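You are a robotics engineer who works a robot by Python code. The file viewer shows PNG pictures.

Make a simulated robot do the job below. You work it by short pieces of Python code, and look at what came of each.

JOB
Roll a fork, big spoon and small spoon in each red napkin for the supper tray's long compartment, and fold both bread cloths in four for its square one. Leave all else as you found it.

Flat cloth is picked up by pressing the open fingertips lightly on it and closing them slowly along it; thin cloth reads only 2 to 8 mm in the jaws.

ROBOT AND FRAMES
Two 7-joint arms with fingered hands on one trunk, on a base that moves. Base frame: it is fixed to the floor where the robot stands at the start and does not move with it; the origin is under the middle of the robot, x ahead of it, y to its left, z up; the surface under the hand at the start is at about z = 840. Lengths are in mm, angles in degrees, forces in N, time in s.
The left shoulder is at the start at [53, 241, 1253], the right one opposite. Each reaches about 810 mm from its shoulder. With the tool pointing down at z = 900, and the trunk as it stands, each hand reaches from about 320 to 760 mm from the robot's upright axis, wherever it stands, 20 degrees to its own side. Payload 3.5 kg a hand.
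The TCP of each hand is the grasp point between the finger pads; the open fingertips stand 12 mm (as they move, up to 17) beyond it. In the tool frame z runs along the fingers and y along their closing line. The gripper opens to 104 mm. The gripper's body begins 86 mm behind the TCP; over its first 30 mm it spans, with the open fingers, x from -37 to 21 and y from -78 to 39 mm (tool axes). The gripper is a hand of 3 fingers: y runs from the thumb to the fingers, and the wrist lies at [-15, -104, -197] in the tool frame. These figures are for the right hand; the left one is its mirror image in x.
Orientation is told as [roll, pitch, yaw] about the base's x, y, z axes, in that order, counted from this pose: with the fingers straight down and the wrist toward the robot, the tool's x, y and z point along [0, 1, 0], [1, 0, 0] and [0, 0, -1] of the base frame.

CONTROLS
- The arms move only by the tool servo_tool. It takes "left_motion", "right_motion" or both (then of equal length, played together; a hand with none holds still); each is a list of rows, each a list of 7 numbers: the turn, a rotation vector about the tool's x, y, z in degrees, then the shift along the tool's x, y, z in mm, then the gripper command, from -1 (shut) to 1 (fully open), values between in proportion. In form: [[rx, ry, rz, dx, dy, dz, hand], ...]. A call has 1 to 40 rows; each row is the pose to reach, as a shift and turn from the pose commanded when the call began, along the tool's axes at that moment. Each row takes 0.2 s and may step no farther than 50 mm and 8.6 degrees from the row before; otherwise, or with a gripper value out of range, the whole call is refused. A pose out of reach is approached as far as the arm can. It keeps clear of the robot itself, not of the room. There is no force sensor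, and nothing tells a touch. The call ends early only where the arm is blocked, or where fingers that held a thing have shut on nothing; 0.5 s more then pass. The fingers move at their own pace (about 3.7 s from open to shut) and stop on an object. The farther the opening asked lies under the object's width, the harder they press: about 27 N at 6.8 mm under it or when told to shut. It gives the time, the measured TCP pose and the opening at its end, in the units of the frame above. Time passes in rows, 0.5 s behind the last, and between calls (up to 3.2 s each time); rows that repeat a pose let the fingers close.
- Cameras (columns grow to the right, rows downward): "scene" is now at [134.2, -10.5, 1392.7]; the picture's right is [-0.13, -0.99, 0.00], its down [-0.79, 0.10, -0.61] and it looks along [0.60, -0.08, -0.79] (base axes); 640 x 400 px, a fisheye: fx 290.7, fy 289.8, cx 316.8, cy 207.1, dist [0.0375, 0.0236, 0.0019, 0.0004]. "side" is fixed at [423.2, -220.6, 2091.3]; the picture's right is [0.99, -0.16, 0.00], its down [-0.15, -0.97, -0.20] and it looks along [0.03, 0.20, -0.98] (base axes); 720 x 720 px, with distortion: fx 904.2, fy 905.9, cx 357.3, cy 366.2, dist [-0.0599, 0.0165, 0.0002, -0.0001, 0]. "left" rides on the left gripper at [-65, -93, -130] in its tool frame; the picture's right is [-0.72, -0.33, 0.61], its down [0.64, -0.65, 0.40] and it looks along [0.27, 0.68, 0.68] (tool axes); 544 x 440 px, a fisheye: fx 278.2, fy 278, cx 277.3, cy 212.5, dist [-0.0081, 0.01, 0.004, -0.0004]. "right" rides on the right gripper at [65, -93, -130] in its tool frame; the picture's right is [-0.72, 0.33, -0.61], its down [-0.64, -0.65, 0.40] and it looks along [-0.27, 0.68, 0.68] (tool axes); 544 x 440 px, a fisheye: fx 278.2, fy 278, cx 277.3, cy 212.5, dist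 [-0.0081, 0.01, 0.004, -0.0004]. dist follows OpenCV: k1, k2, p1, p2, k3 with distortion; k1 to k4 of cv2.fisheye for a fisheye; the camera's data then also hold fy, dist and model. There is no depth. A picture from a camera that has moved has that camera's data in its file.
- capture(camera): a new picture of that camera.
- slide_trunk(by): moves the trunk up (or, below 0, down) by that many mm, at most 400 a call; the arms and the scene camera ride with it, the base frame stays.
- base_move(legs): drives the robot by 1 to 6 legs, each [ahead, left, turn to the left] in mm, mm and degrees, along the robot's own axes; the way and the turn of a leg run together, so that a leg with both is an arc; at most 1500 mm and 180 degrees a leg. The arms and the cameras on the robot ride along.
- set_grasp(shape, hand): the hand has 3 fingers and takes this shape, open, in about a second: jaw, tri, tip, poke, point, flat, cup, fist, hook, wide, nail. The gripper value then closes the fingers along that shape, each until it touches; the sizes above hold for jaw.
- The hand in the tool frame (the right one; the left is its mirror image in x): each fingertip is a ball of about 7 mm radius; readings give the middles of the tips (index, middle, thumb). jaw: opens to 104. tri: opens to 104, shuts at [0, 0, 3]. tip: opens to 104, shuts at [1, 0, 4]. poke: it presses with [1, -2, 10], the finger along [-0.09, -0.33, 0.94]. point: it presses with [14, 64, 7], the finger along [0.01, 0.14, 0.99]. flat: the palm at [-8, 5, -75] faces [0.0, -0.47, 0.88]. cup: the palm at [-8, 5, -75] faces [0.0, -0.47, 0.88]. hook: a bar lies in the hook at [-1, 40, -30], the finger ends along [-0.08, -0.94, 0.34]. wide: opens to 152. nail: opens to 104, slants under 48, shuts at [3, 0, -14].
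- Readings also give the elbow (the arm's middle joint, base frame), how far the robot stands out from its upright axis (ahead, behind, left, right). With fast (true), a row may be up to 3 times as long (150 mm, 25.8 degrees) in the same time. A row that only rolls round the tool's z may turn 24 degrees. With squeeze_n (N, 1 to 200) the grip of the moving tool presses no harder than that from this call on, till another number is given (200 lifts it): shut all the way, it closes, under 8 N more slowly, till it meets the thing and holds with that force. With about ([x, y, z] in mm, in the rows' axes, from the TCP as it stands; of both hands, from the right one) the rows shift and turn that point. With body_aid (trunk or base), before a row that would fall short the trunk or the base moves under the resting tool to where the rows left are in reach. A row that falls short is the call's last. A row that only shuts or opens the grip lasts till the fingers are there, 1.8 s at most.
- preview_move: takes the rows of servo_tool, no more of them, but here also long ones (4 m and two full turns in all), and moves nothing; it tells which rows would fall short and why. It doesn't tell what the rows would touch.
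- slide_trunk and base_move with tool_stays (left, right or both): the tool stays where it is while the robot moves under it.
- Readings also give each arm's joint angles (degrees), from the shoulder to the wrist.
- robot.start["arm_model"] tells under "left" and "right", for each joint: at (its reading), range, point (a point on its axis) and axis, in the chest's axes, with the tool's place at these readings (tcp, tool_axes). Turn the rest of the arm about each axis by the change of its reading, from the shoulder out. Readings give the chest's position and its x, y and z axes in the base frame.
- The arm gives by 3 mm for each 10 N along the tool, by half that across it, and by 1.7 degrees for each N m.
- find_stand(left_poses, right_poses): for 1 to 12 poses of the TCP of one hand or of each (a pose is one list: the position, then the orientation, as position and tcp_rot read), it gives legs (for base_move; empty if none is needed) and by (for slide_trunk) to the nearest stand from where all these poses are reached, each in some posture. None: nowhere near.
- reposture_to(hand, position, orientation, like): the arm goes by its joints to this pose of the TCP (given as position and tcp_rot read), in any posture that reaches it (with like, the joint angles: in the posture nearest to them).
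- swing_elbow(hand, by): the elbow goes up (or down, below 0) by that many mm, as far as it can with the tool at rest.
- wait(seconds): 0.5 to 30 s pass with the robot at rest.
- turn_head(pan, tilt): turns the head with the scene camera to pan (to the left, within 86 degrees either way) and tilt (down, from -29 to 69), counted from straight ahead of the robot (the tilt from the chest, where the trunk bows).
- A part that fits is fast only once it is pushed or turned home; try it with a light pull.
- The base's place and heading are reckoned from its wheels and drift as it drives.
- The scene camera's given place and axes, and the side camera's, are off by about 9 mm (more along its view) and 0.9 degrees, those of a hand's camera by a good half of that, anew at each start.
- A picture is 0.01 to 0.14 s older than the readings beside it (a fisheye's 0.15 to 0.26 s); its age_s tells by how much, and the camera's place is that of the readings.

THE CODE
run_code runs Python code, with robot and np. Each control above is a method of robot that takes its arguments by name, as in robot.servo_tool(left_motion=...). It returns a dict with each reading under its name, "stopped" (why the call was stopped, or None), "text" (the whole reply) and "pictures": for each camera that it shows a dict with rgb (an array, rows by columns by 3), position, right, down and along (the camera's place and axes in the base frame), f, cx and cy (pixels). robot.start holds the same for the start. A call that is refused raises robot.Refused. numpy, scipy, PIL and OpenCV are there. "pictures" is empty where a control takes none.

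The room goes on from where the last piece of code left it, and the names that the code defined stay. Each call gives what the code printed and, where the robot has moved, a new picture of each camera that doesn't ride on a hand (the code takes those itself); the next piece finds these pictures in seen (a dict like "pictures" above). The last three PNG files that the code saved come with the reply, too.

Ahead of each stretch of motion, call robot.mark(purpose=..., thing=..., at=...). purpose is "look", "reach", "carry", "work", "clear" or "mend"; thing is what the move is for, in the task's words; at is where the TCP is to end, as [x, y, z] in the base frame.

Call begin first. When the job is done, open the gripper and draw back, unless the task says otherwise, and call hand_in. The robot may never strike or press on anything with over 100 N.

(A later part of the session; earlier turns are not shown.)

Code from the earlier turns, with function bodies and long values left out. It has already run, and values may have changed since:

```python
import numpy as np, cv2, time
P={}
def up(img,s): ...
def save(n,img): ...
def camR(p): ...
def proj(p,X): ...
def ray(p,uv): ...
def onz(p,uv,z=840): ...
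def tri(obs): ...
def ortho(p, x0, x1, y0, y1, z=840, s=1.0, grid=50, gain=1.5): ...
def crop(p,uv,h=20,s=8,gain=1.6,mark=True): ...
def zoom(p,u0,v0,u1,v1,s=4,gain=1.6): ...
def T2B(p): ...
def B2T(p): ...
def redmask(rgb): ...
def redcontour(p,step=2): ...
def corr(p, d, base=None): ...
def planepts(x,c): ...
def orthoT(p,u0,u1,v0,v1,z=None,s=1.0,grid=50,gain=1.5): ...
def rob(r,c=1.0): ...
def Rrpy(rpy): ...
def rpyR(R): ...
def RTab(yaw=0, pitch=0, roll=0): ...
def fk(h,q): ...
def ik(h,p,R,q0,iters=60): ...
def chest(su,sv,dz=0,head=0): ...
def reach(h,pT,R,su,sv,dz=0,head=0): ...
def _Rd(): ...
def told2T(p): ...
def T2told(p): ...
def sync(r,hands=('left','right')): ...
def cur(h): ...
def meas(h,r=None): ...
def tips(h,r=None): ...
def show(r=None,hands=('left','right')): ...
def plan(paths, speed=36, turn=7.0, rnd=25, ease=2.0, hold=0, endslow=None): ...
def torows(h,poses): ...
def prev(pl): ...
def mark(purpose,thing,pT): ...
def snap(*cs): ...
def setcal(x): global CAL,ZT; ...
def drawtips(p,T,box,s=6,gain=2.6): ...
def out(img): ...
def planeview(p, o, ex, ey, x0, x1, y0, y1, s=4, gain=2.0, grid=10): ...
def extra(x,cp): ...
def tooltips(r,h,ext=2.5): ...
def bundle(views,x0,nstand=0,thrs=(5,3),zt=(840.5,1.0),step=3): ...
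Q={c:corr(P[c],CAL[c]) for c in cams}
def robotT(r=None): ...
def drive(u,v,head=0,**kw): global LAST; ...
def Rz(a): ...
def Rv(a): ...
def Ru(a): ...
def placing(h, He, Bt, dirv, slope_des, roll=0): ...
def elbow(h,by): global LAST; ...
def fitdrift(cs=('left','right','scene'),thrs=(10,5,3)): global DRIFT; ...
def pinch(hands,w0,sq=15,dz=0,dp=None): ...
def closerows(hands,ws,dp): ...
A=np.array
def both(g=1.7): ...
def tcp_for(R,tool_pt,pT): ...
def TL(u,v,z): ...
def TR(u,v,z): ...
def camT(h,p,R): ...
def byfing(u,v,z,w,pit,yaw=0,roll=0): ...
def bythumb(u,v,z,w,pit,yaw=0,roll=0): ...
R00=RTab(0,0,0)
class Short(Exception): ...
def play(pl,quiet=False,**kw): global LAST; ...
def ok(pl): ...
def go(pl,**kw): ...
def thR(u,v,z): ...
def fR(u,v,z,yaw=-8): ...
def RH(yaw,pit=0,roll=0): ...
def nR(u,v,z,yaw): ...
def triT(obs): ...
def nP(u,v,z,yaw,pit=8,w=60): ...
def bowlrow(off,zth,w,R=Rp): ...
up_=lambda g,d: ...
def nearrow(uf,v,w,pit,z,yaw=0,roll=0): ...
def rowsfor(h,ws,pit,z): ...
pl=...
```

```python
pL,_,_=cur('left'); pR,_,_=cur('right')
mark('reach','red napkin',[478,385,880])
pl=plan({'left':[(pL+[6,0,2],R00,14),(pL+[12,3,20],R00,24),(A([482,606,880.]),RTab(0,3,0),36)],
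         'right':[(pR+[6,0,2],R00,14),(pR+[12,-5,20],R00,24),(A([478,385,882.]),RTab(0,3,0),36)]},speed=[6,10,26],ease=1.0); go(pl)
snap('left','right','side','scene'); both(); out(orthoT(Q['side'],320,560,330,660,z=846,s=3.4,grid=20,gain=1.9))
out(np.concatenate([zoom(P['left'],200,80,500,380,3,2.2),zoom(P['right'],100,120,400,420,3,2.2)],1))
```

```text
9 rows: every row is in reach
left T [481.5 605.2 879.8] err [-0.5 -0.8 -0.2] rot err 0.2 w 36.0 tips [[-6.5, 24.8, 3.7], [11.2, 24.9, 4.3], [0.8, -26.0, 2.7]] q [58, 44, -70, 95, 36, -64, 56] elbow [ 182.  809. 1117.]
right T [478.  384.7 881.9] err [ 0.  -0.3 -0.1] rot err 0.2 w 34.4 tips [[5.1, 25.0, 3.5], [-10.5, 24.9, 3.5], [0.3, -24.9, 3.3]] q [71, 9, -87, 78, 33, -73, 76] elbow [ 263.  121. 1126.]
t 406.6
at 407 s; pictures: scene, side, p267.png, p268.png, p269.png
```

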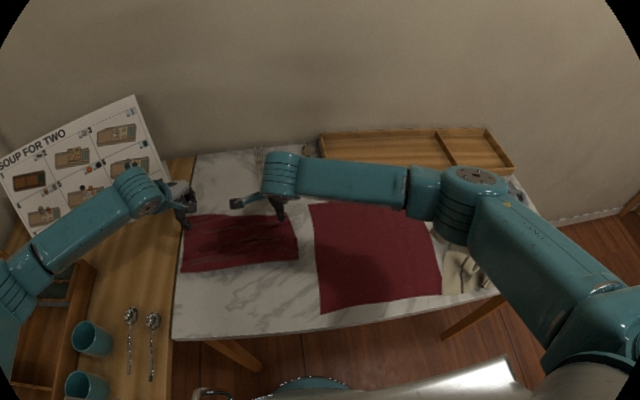

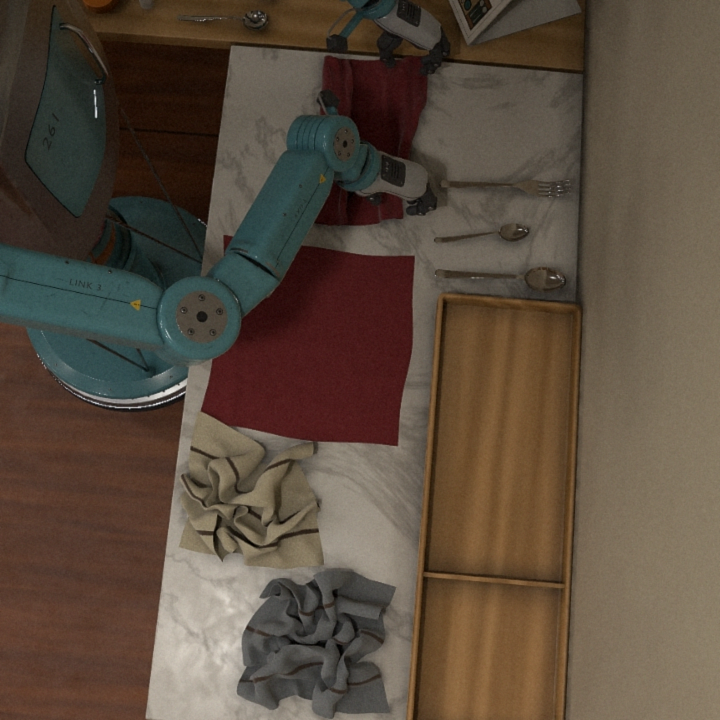

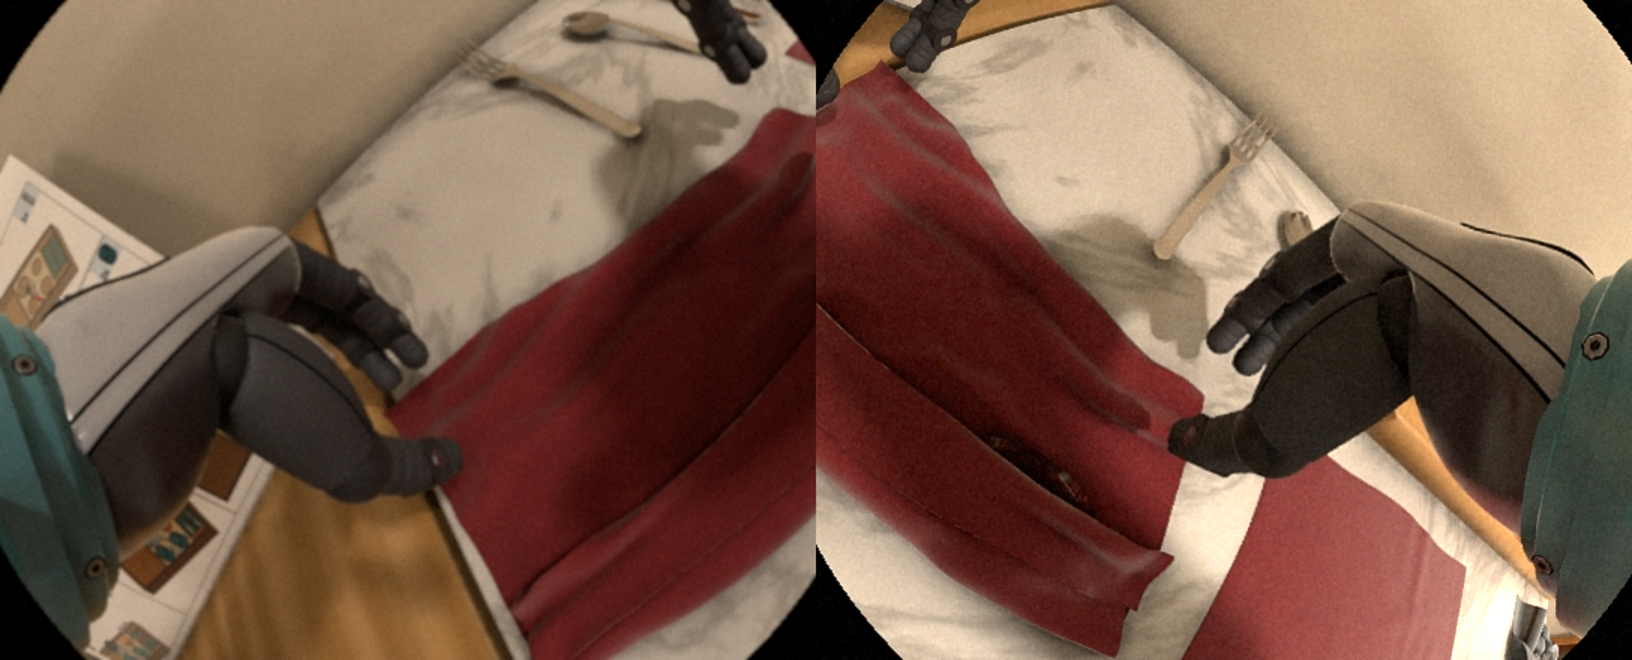

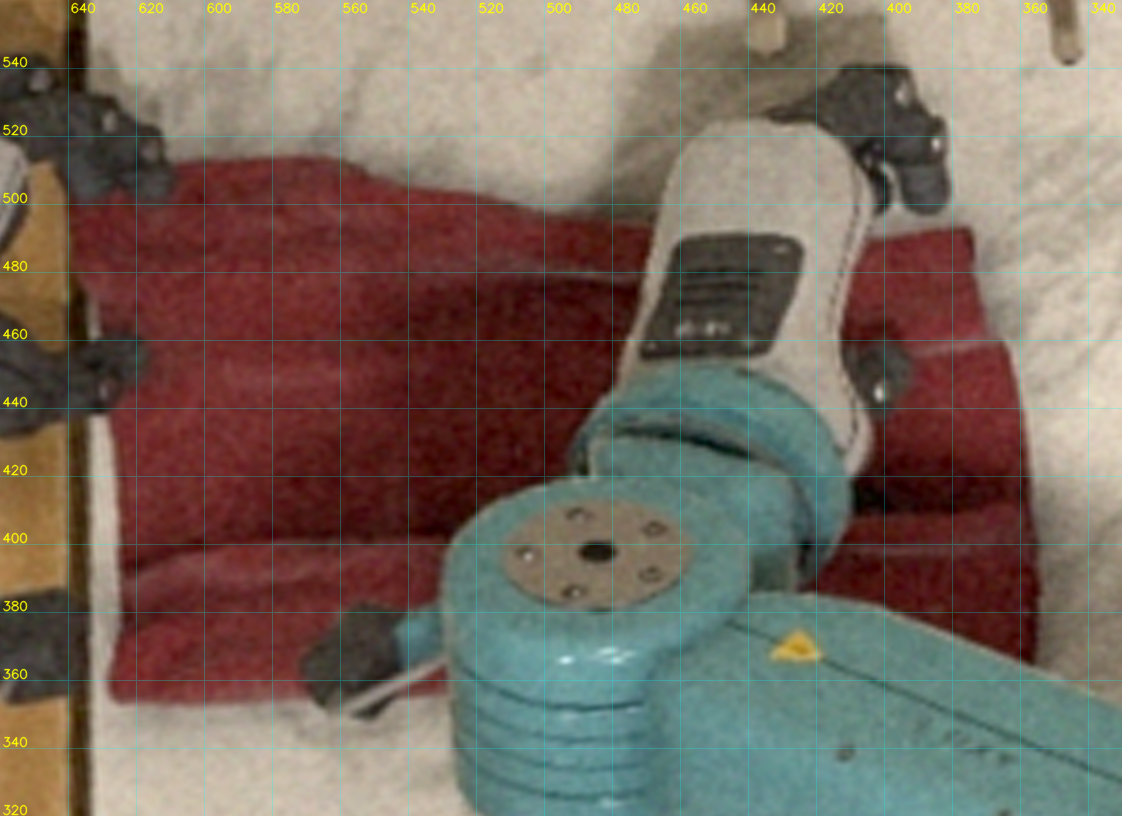

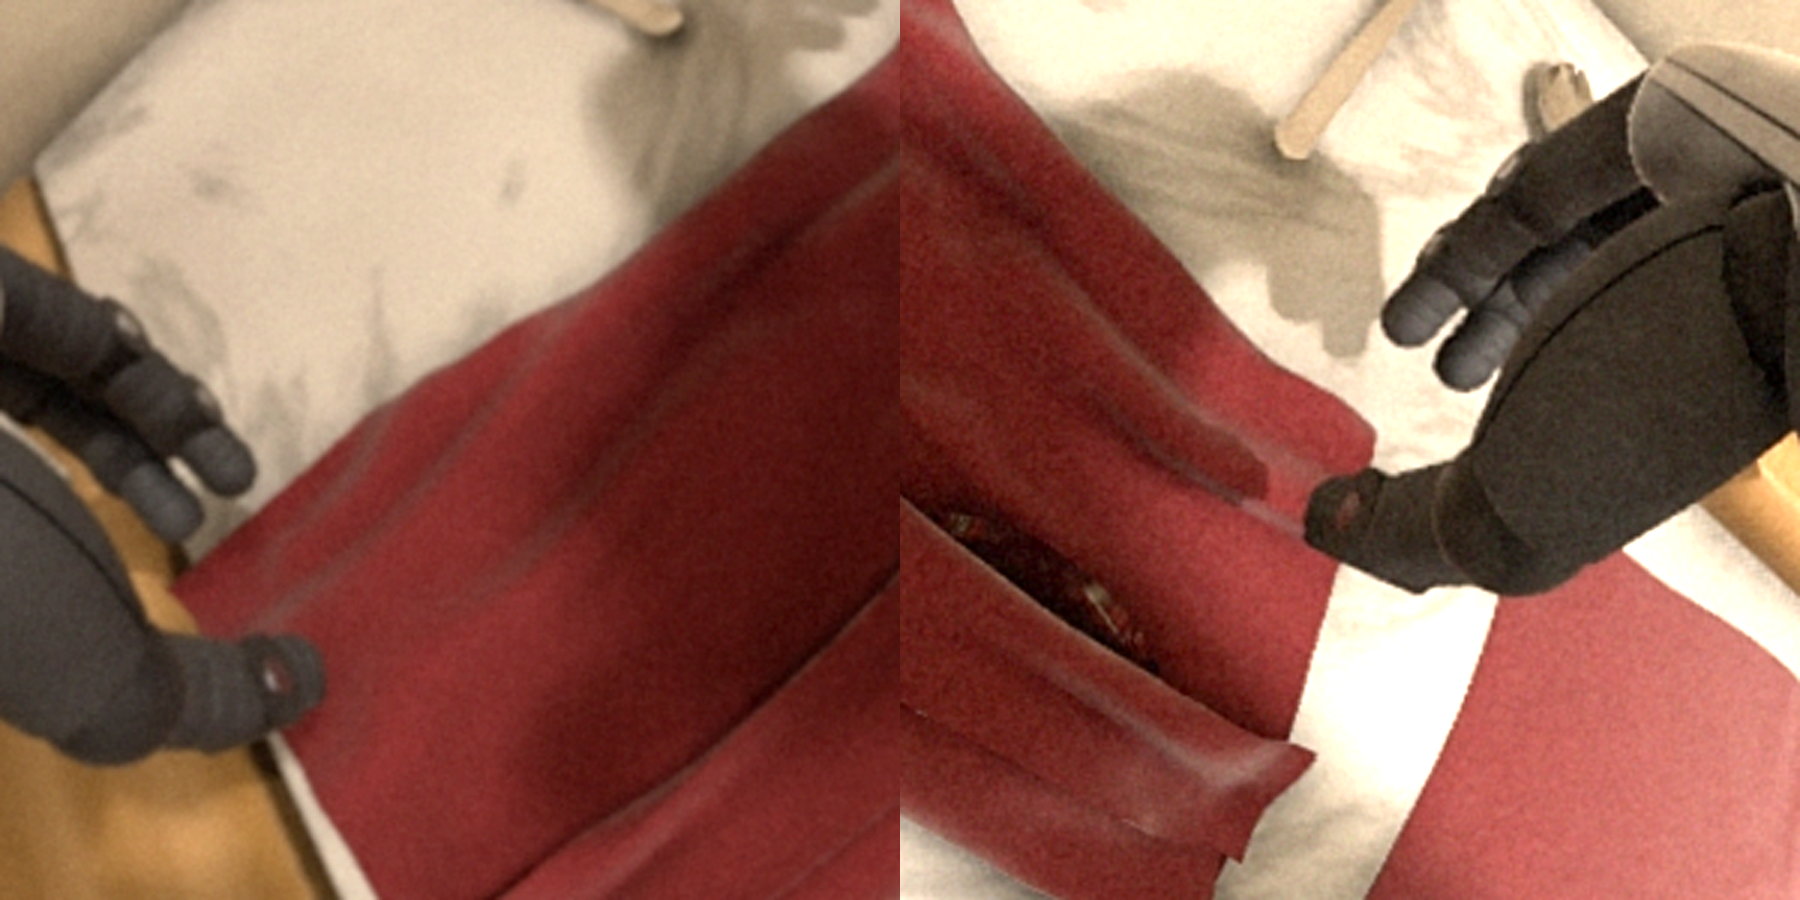

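```python
def farrow(ut,v,w,pit,z,yaw=0,roll=0):
    p,R,w=bythumb(ut,v,850,w,pit,yaw,roll); p[2]=z; return (p,R,w)
UT={'left':450.,'right':461.}; VV={'left':613.,'right':389.}; W0={'left':40,'right':28}; ZZ={'left':851.2,'right':853.2}; PT={'left':3,'right':4}
mark('reach','red napkin',farrow(UT['right'],VV['right'],0,3,853)[0])
pl=plan({h:[farrow(UT[h],VV[h],W0[h],PT[h],ZZ[h]+7),farrow(UT[h],VV[h],W0[h],PT[h],ZZ[h])] for h in UT},speed=[10,3.5],ease=0.8)
go(pl); print(tips('left').round(1),tips('right').round(1))
pl={'left':[farrow(UT['left'],VV['left'],40-3.6*k,3-0.2*k,851.2) for k in (1,1,2,2,3,3,4,4,5,5,6,6)],
    'right':[farrow(UT['right'],VV['right'],28-3.6*k,4,853.2) for k in (0,0,0,0,1,1,2,2,3,3,4,4)]}
r=play(pl,squeeze_n=27); print(tips('left').round(1),tips('right').round(1))
snap('left','right'); out(np.concatenate([zoom(P['left'],200,180,380,360,4,2.2),zoom(P['right'],170,180,350,360,4,2.2)],1))
```

```text
6 rows: every row is in reach
left T [477.6 612.2 853.3] err [-0.5 -0.8  2.1] rot err 0.4 w 40.0 tips [[-6.2, 26.9, 3.8], [11.9, 26.8, 3.8], [0.0, -28.0, 3.3]] q [55, 44, -71, 93, 33, -60, 56] elbow [ 175.  809. 1107.]
right T [482.8 388.8 853.1] err [-0.3 -0.2 -0.1] rot err 0.1 w 30.1 tips [[5.7, 21.6, 4.4], [-11.2, 21.3, 3.6], [-0.4, -21.9, 1.9]] q [69, 6, -89, 70, 34, -69, 75] elbow [ 260.  135. 1118.]
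t 408.3
[[504.3 606.1 848.3]
 [504.2 624.2 848.3]
 [449.5 612.2 851.3]] [[504.1 394.6 847.2]
 [503.9 377.7 848. ]
 [460.9 388.4 852.7]]
left T [466.9 612.  851.8] err [-0.4 -1.   0.6] rot err 0.6 w 12.1 tips [[-5.4, 10.7, 3.4], [10.9, 12.3, 3.1], [0.4, -11.2, 1.7]] q [55, 46, -72, 97, 31, -59, 60] elbow [ 168.  816. 1109.]
right T [476.  388.1 853.4] err [ 0.1 -0.9  0.2] rot err 0.1 w 7.8 tips [[6.0, 8.3, 3.3], [-11.3, 8.0, 2.0], [0.1, -2.5, -1.5]] q [69, 7, -89, 73, 33, -70, 76] elbow [ 259.  131. 1117.]
t 411.2
[[477.6 606.6 848.2]
 [479.1 622.9 848.4]
 [455.7 612.4 850.3]] [[484.  394.1 849.5]
 [483.9 376.8 850.8]
 [473.6 388.2 855.1]]
at 411 s; pictures: scene, side, p270.png
```

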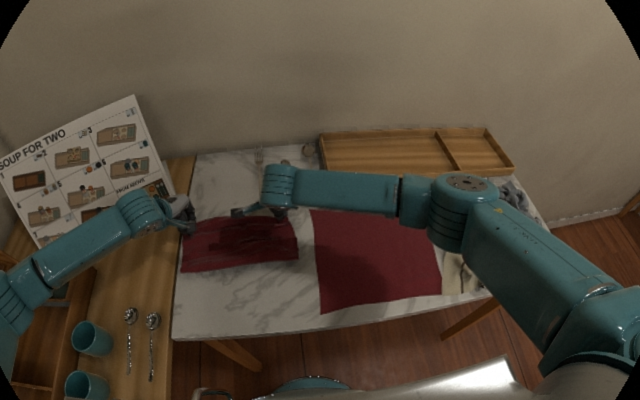

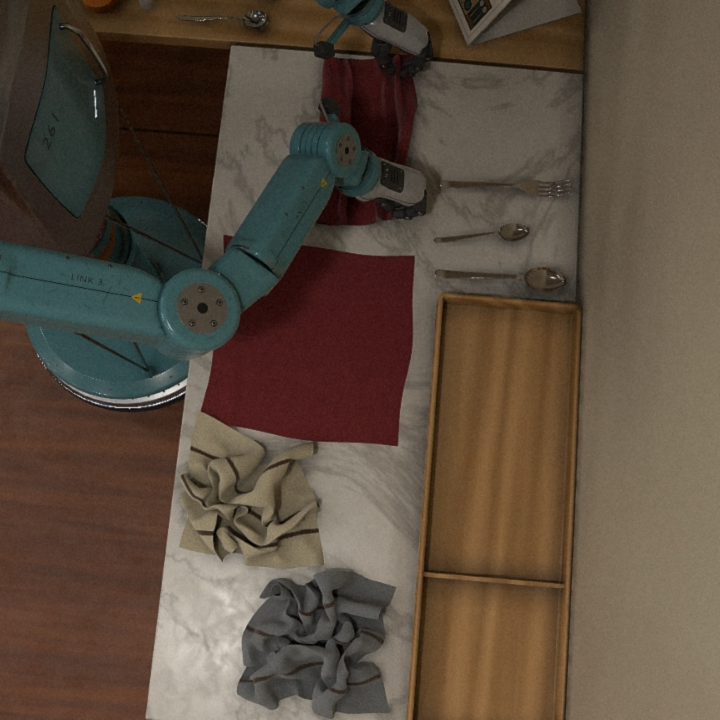

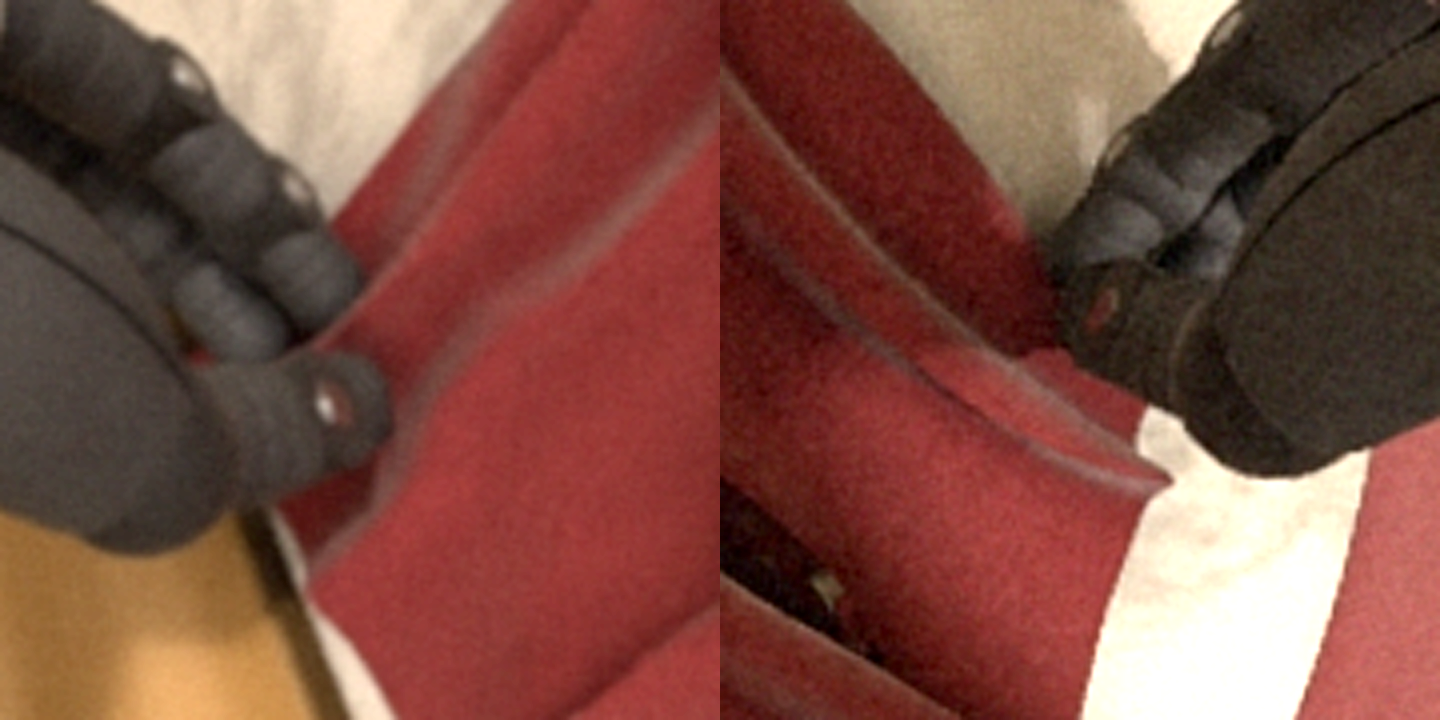

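```python
pl={'left':[farrow(450,613,14.8,0.5,851.0),farrow(450,613,11.5,0,851.0),farrow(454,613,0,0,851.2),farrow(454,613,0,0,851.2)]}
play(pl,squeeze_n=27)
pL,_,_=cur('left'); pR,RR,_=cur('right')
mark('work','red napkin',[492,618,885])
pl=plan({'left':[(pL+[4,0,12],R00,0),(A([490,618,885.]),R00,0)],'right':[(pR+[2,0,10],RR,18),(pR+[8,-4,34],R00,30)]},speed=[5,9],ease=1.0); go(pl)
snap('left','right','side'); both(); out(orthoT(Q['side'],320,560,330,660,z=846,s=3.4,grid=20,gain=1.9))
```

```text
left T [461.2 612.  853.5] err [-0.8 -1.   2.3] rot err 0.3 w 0.0 tips [[-6.2, 5.9, 5.4], [11.0, 3.9, 4.4], [0.5, -7.0, 4.2]] q [54, 47, -72, 99, 28, -59, 62] elbow [ 163.  821. 1108.]
t 412.6
8 rows: every row is in reach
left T [489.5 617.4 884.7] err [-0.5 -0.6 -0.3] rot err 0.2 w 0.0 tips [[-5.8, 4.0, 5.2], [5.7, 4.9, 5.2], [0.7, -4.9, 4.3]] q [58, 46, -70, 96, 34, -61, 56] elbow [ 177.  817. 1120.]
right T [484.4 384.7 887.3] err [ 0.5 -0.3  0.1] rot err 0.2 w 29.1 tips [[6.4, 22.2, 4.2], [-10.5, 22.2, 4.3], [0.4, -23.6, 3.6]] q [71, 9, -88, 79, 31, -73, 78] elbow [ 263.  119. 1128.]
t 414.8
at 415 s; pictures: scene, side, p271.png, p272.png
```

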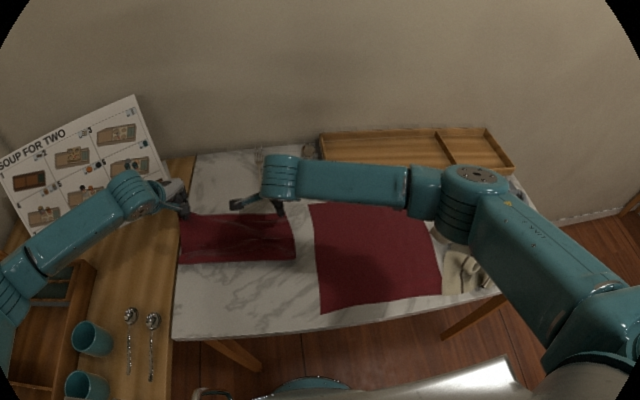

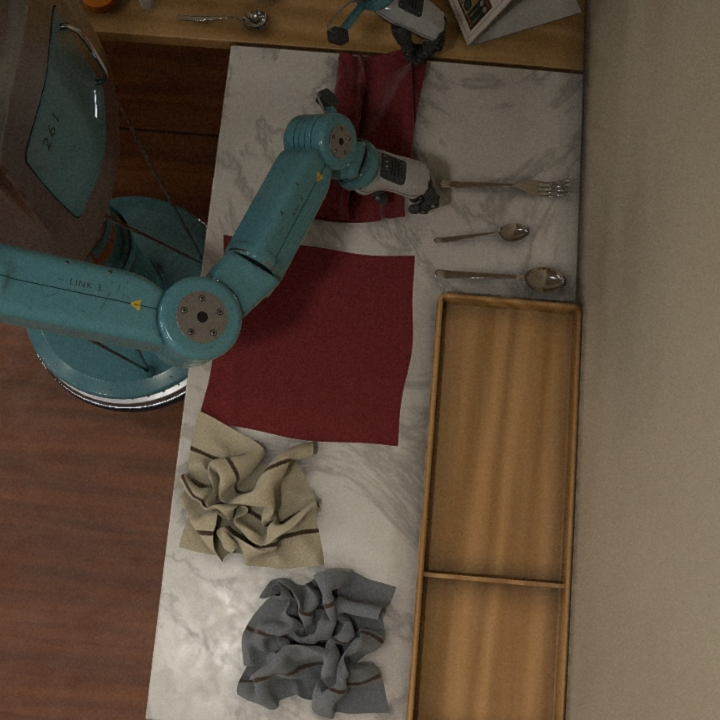

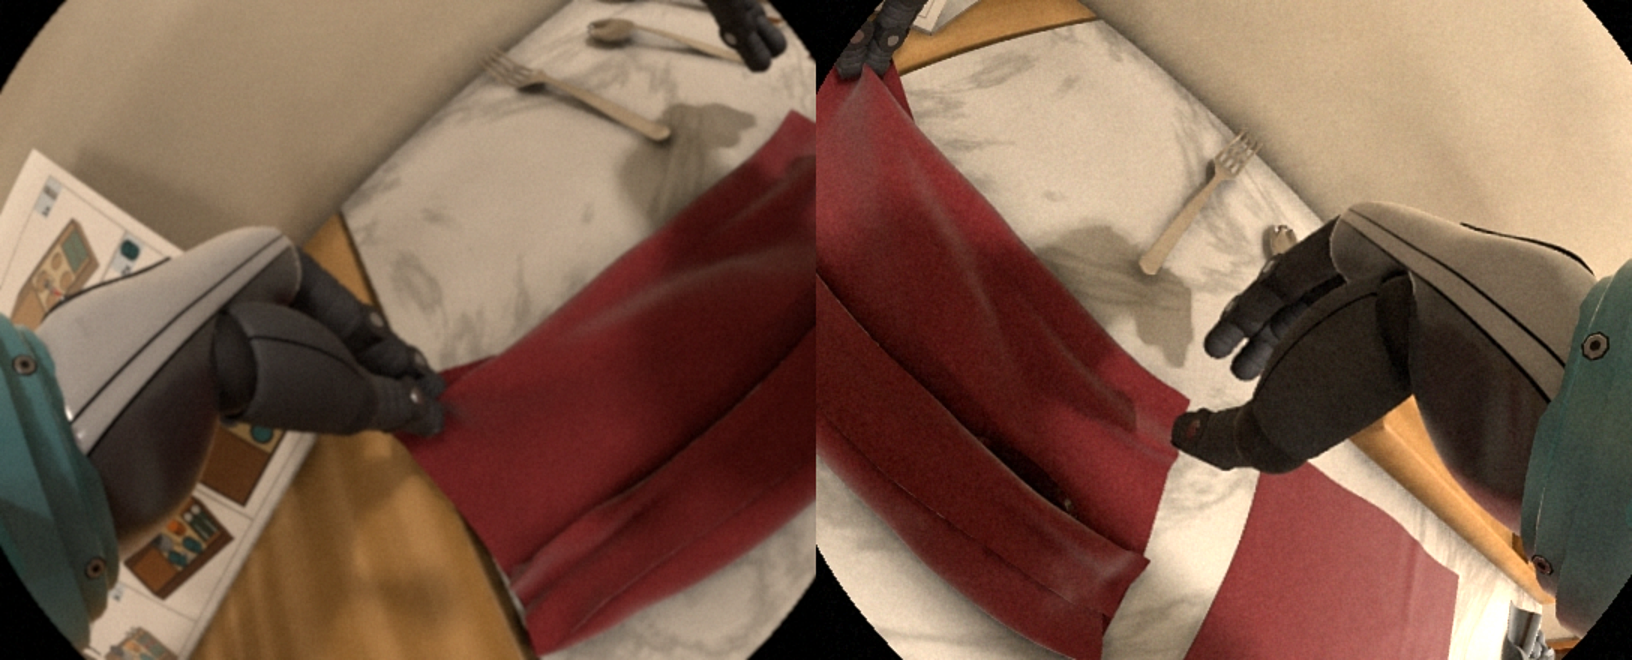

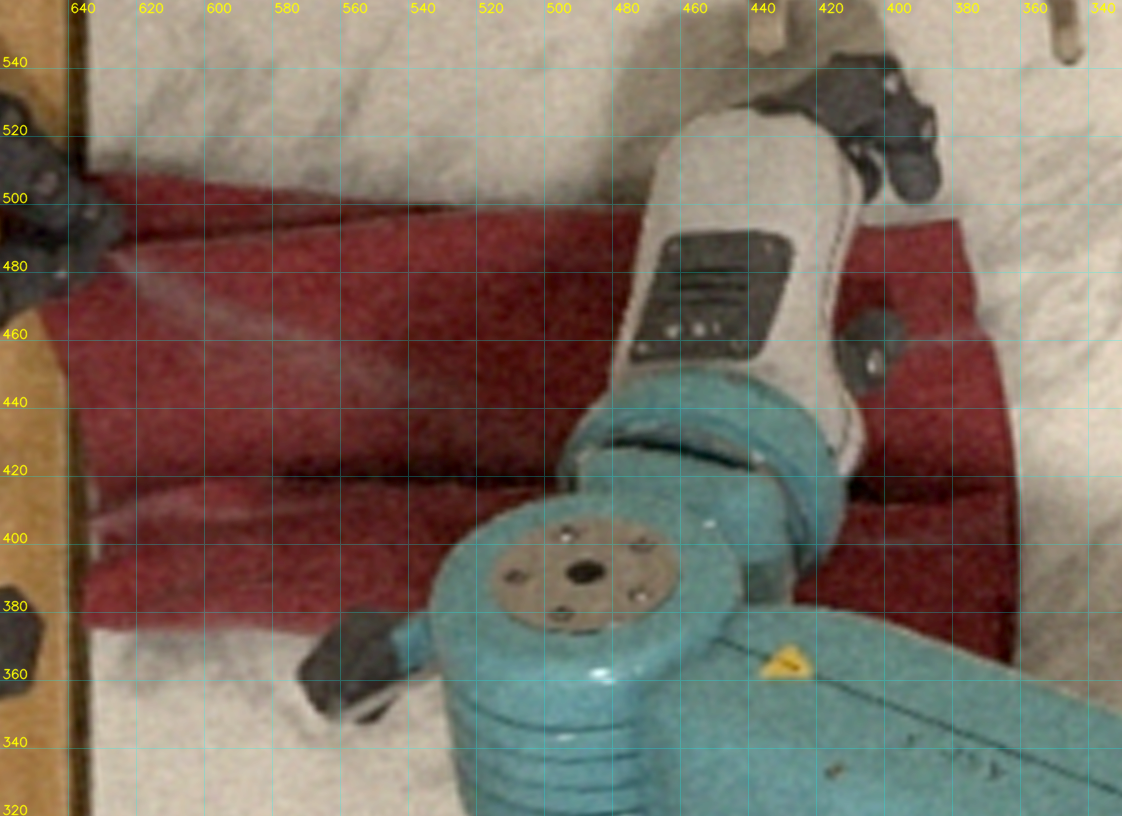

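```python
pL,_,_=cur('left')
def frow(uf,v,w,pit,zf):
    return byfing(uf,v,zf,w,pit)
mark('reach','red napkin',frow(482,396,0,10,847.8)[0])
pl=plan({'right':[frow(505,396,30,7,856),frow(505,396,30,7,847.6)],'left':[(pL+[-6,0,0],R00,0),(pL+[-10,0,0],R00,0)]},speed=[10,3.5],ease=0.8)
go(pl); print(tips('right').round(1))
rows=[frow(505-(30-w),396,w,7+(30-w)*0.15,847.6) for w in (26.4,26.4,22.8,22.8,19.2,19.2,15.6,15.6,12,12)]
play({'right':rows},squeeze_n=27); print(tips('right').round(1))
snap('left','right'); out(np.concatenate([zoom(P['left'],424,0,544,180,4,2.2),zoom(P['right'],170,180,350,360,4,2.2)],1))
```

```text
6 rows: every row is in reach
right T [483.7 395.4 854.5] err [ 0.1 -0.6  0.2] rot err 0.1 w 29.4 tips [[6.4, 22.2, 4.2], [-10.5, 22.2, 4.3], [0.4, -23.6, 3.6]] q [69, 4, -87, 66, 36, -69, 72] elbow [ 260.  147. 1119.]
left T [479.4 617.7 885. ] err [-0.6 -0.3  0. ] rot err 0.3 w 0.0 tips [[-5.8, 4.0, 5.2], [5.7, 4.9, 5.2], [0.7, -4.9, 4.3]] q [57, 47, -70, 99, 33, -62, 58] elbow [ 171.  821. 1120.]
t 416.5
[[505.2 401.8 847.7]
 [505.2 384.9 847.5]
 [459.8 395.8 853.8]]
right T [474.9 395.3 853.9] err [ 0.1 -0.7  0.2] rot err 0.2 w 10.2 tips [[6.5, 8.6, 2.6], [-11.3, 10.9, 3.1], [0.6, -6.5, 1.0]] q [70, 3, -88, 66, 40, -70, 70] elbow [ 261.  148. 1123.]
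t 418.9
[[483.  401.8 849.9]
 [485.1 384.  849. ]
 [468.4 395.9 854. ]]
at 419 s; pictures: scene, side, p273.png
```

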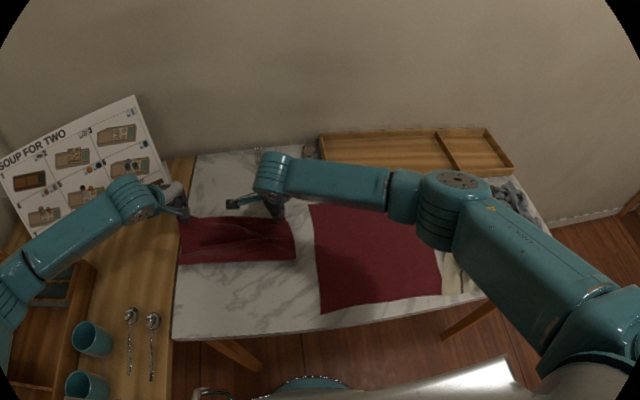

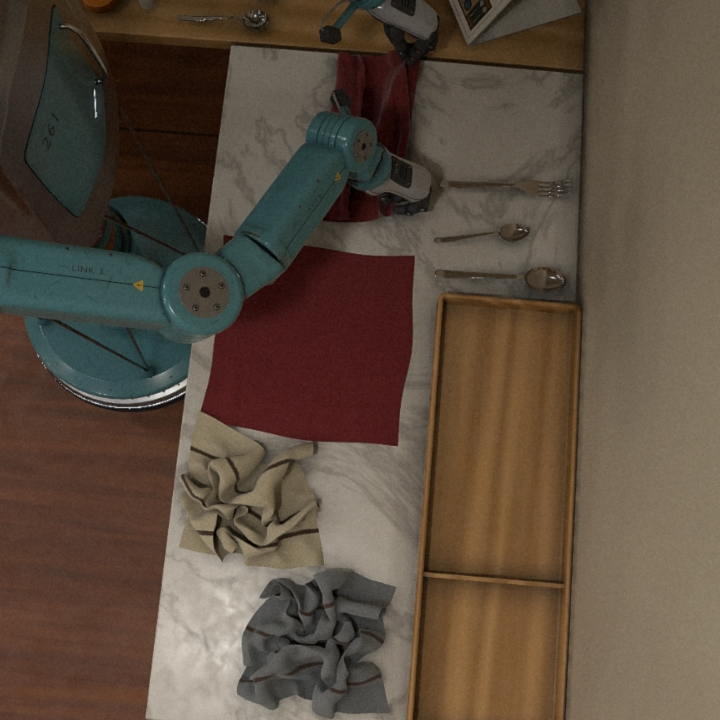

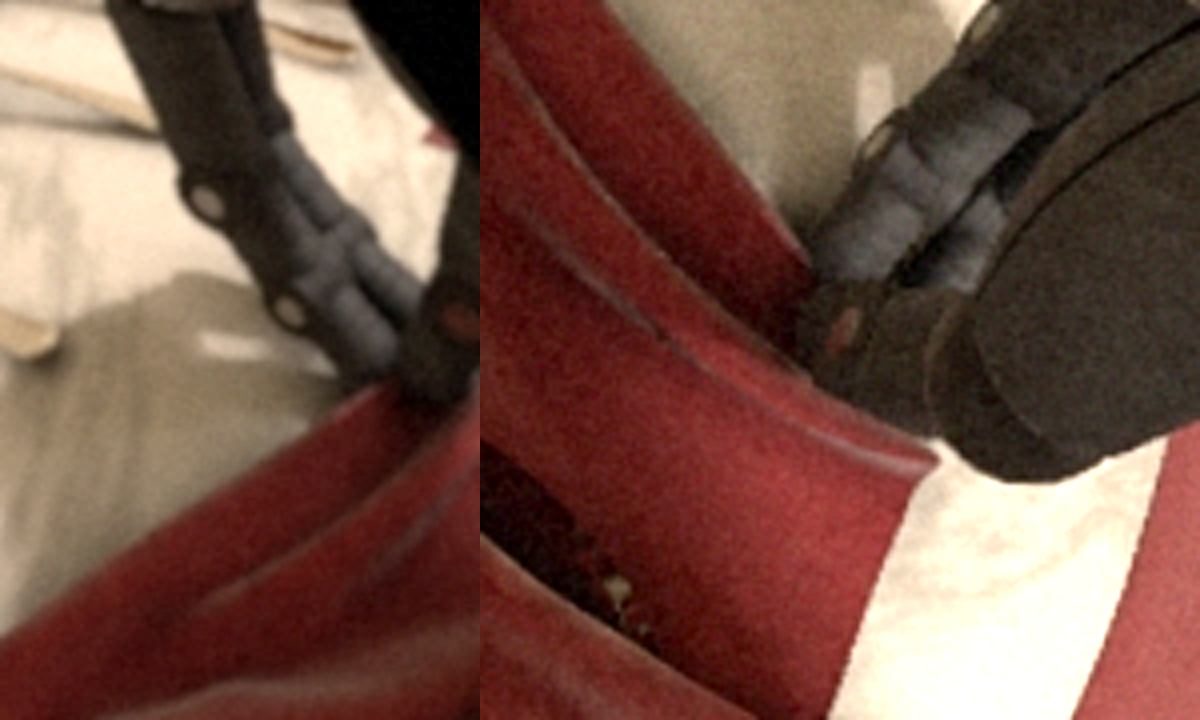

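```python
g0=frow(484,396,0,10,847.6)
play({'right':[g0,g0,g0]},squeeze_n=27); print(tips('right').round(1))
pl=plan({'right':[(g0[0]+[2,0,12],g0[1],0)]},speed=4,ease=1.0); go(pl)
snap('left','right'); both()
```

```text
right T [477.6 396.5 853.2] err [-0.2  0.5  0.4] rot err 0.1 w 0.0 tips [[6.7, 1.9, 3.8], [-10.6, 1.4, 5.2], [0.2, -5.8, 3.8]] q [70, 3, -87, 64, 41, -69, 69] elbow [ 261.  152. 1124.]
t 420.0
[[478.8 403.2 849.1]
 [478.1 385.9 847.9]
 [471.3 396.7 850.5]]
5 rows: every row is in reach
right T [479.3 395.1 864.5] err [-0.5 -0.9 -0.3] rot err 0.2 w 0.0 tips [[5.5, -2.6, 3.3], [-12.6, 3.1, 6.4], [-2.6, 0.7, 2.8]] q [71, 3, -86, 65, 41, -71, 69] elbow [ 263.  149. 1128.]
t 421.4
at 421 s; pictures: scene, side, p274.png
```

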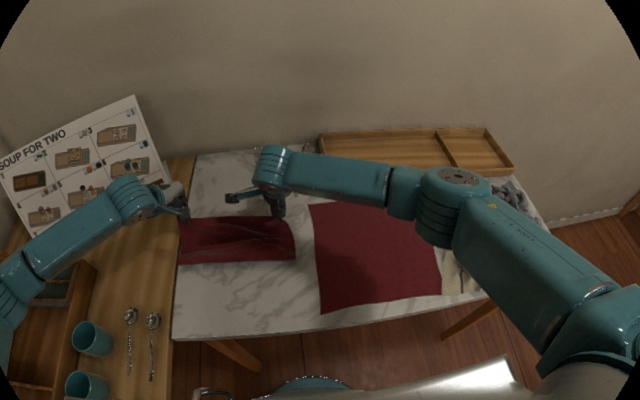

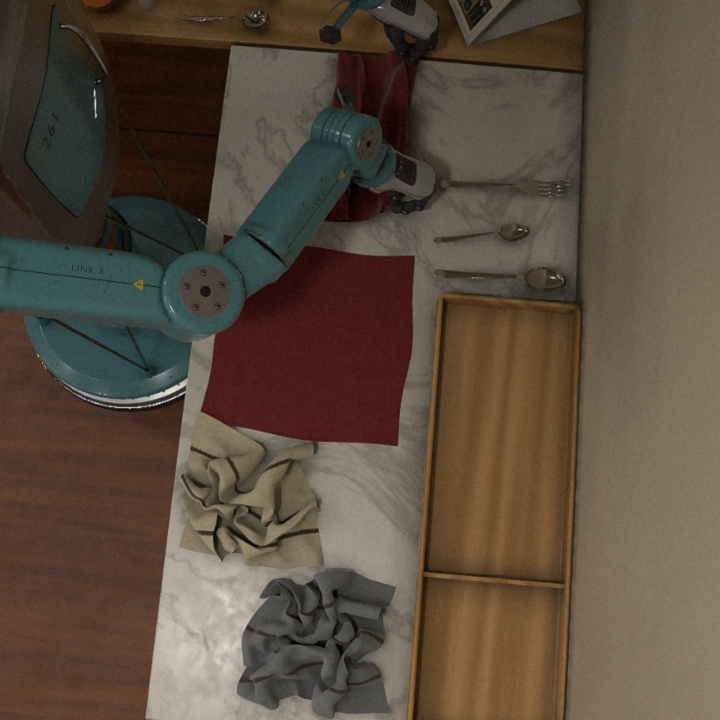

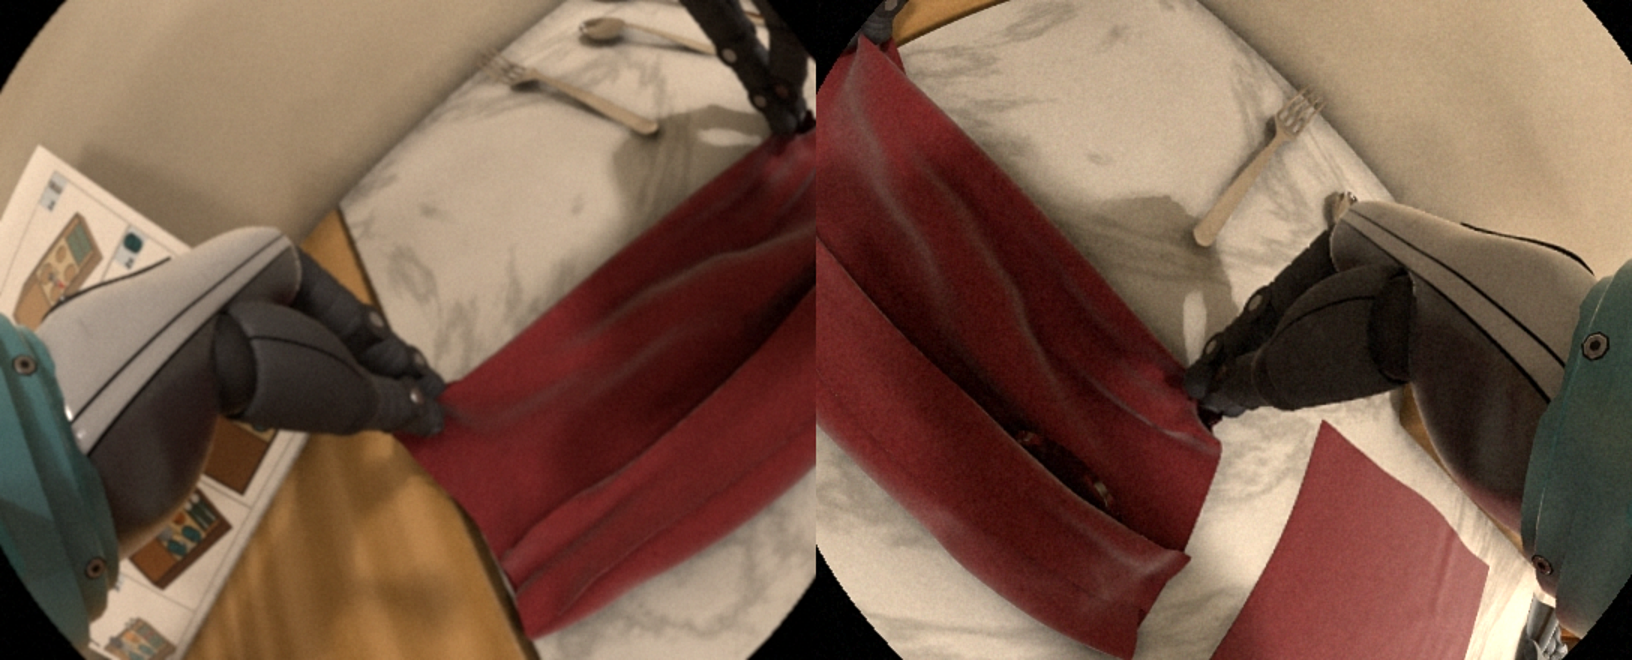

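```python
def tf(ut,zt,uf,zf,v,yaw=0):
    # thumb and finger ball centres -> pose
    sep=np.hypot(uf-ut,zf-zt); w=max(sep-14.6,0); pit=np.degrees(np.arctan2(zt-zf-0.9,uf-ut))
    R=RTab(yaw,pit,0); return (tcp_for(R,(0,7+w/2,4),(uf,v,zf)),R,w)
snap('side'); out(np.concatenate([orthoT(Q[c_],390,520,350,460,z=846,s=5,grid=10,gain=2.2) for c_ in ('side','right')],1))
mark('reach','red napkin',tf(441,862,503,860,396)[0])
pl=plan({'right':[tf(458,872,492,868,396),tf(441,866,503,864,396)]},speed=10,ease=0.8); go(pl)
snap('side','right','left'); out(np.concatenate([orthoT(Q[c_],390,520,350,460,z=846,s=5,grid=10,gain=2.2) for c_ in ('side','right')],1)); both()
```

```text
10 rows: every row is in reach
right T [472.1 395.7 868.2] err [-0.2 -0.3 -0.3] rot err 0.1 w 44.0 tips [[5.7, 30.7, 4.2], [-11.0, 31.8, 4.5], [-0.6, -30.6, 3.4]] q [69, 7, -90, 77, 30, -72, 80] elbow [ 259.  130. 1120.]
t 423.9
at 424 s; pictures: scene, side, p275.png, p276.png, p277.png
```

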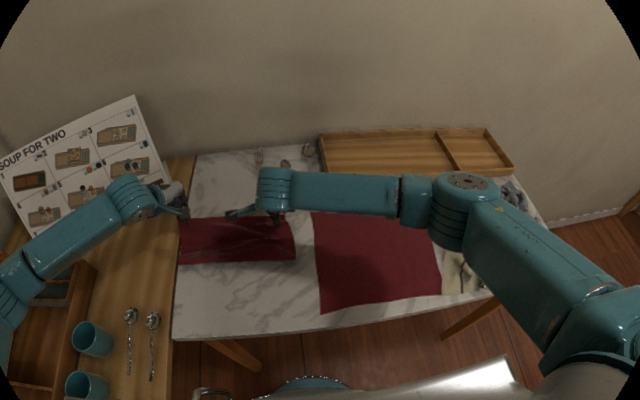

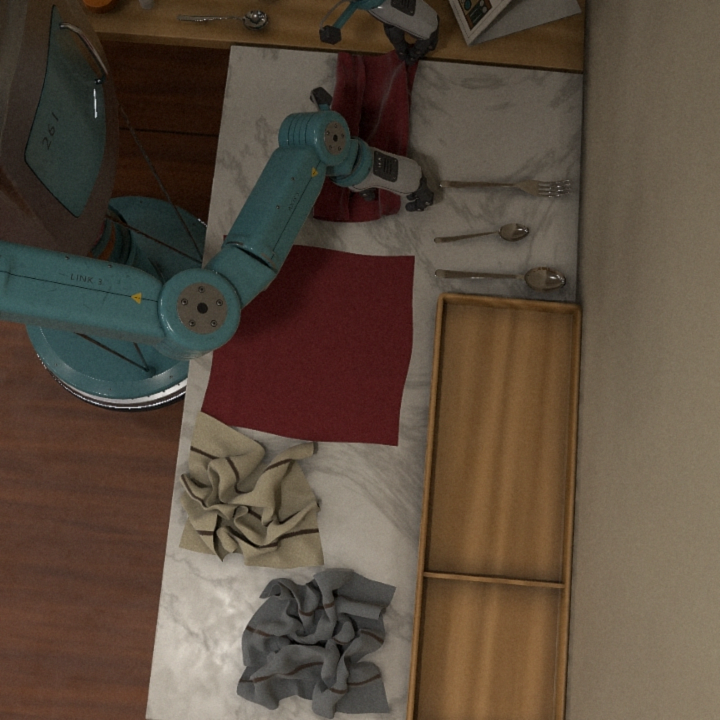

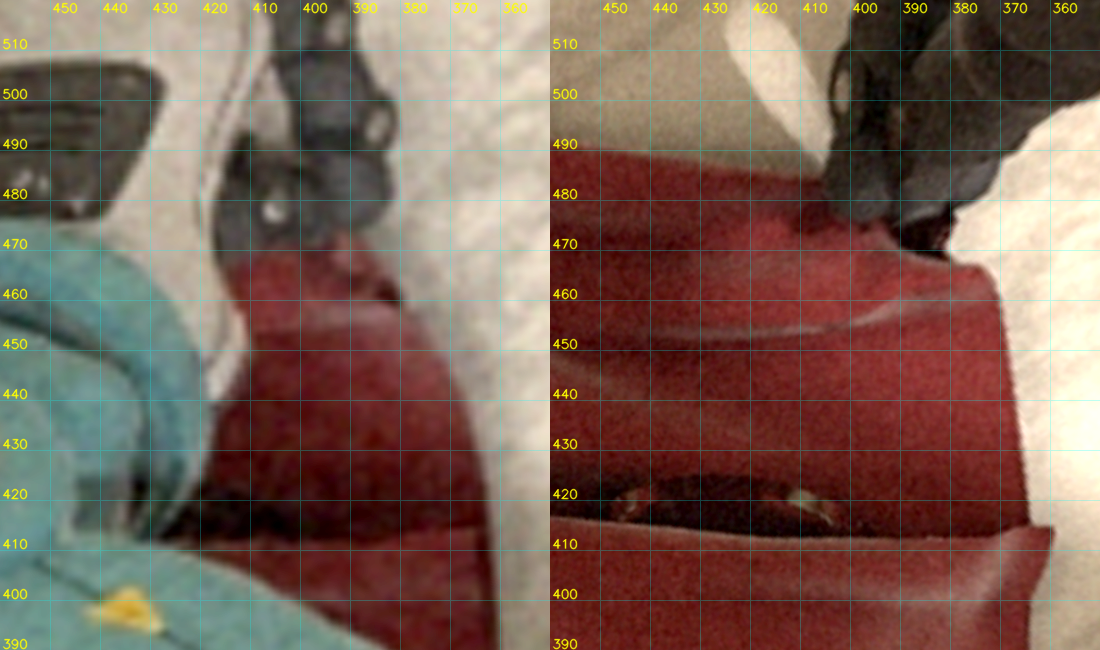

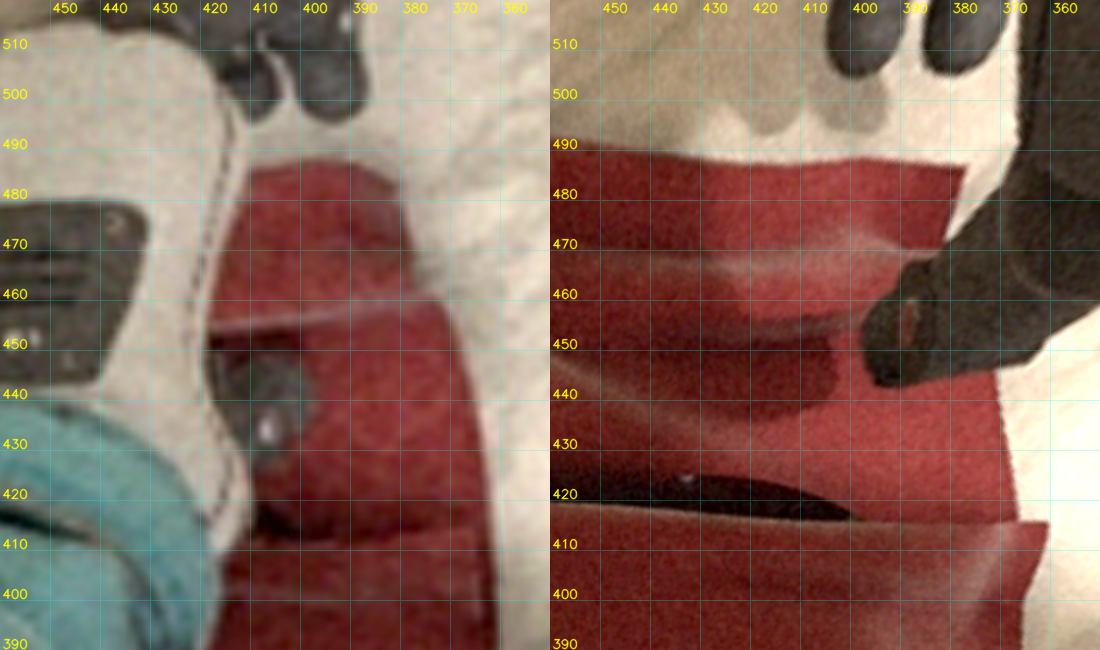

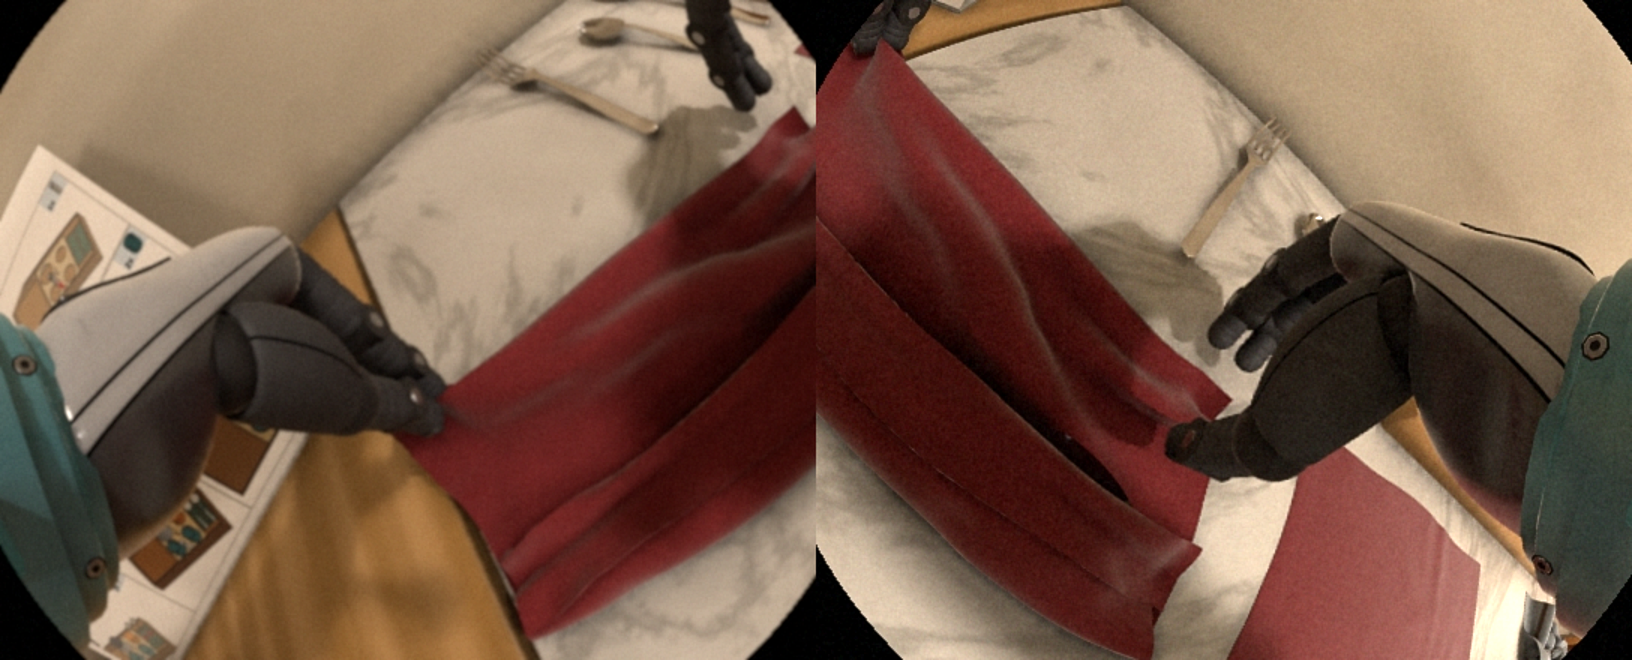

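```python
V0=398
pl=plan({'right':[tf(441,857,498,854,V0),tf(441,850.3,498,847.7,V0)]},speed=[8,3.5],ease=0.8); go(pl)
rows=[tf(441,850.3,498-3.6*k,847.7,V0) for k in (1,1,2,2,3,3,4,4,5,5)]
play({'right':rows},squeeze_n=27); print(tips('right').round(1))
snap('left','right'); out(np.concatenate([zoom(P['left'],424,0,544,180,4,2.2),zoom(P['right'],170,180,350,360,4,2.2)],1))
```

```text
4 rows: every row is in reach
right T [470.2 397.8 853. ] err [ 0.3 -0.2  0.5] rot err 0.2 w 41.9 tips [[5.5, 28.2, 4.1], [-10.9, 29.3, 3.7], [0.1, -28.2, 2.1]] q [68, 6, -90, 74, 29, -71, 79] elbow [ 256.  135. 1113.]
t 424.9
right T [461.2 398.  852.4] err [ 0.2  0.  -0.1] rot err 0.2 w 24.8 tips [[5.8, 18.1, 4.4], [-10.7, 18.6, 4.4], [-0.3, -20.0, 3.1]] q [67, 7, -90, 76, 29, -72, 80] elbow [ 255.  132. 1110.]
t 427.4
[[479.1 403.9 847.3]
 [479.6 387.4 847.2]
 [441.1 397.7 850.1]]
at 427 s; pictures: scene, side, p278.png
```

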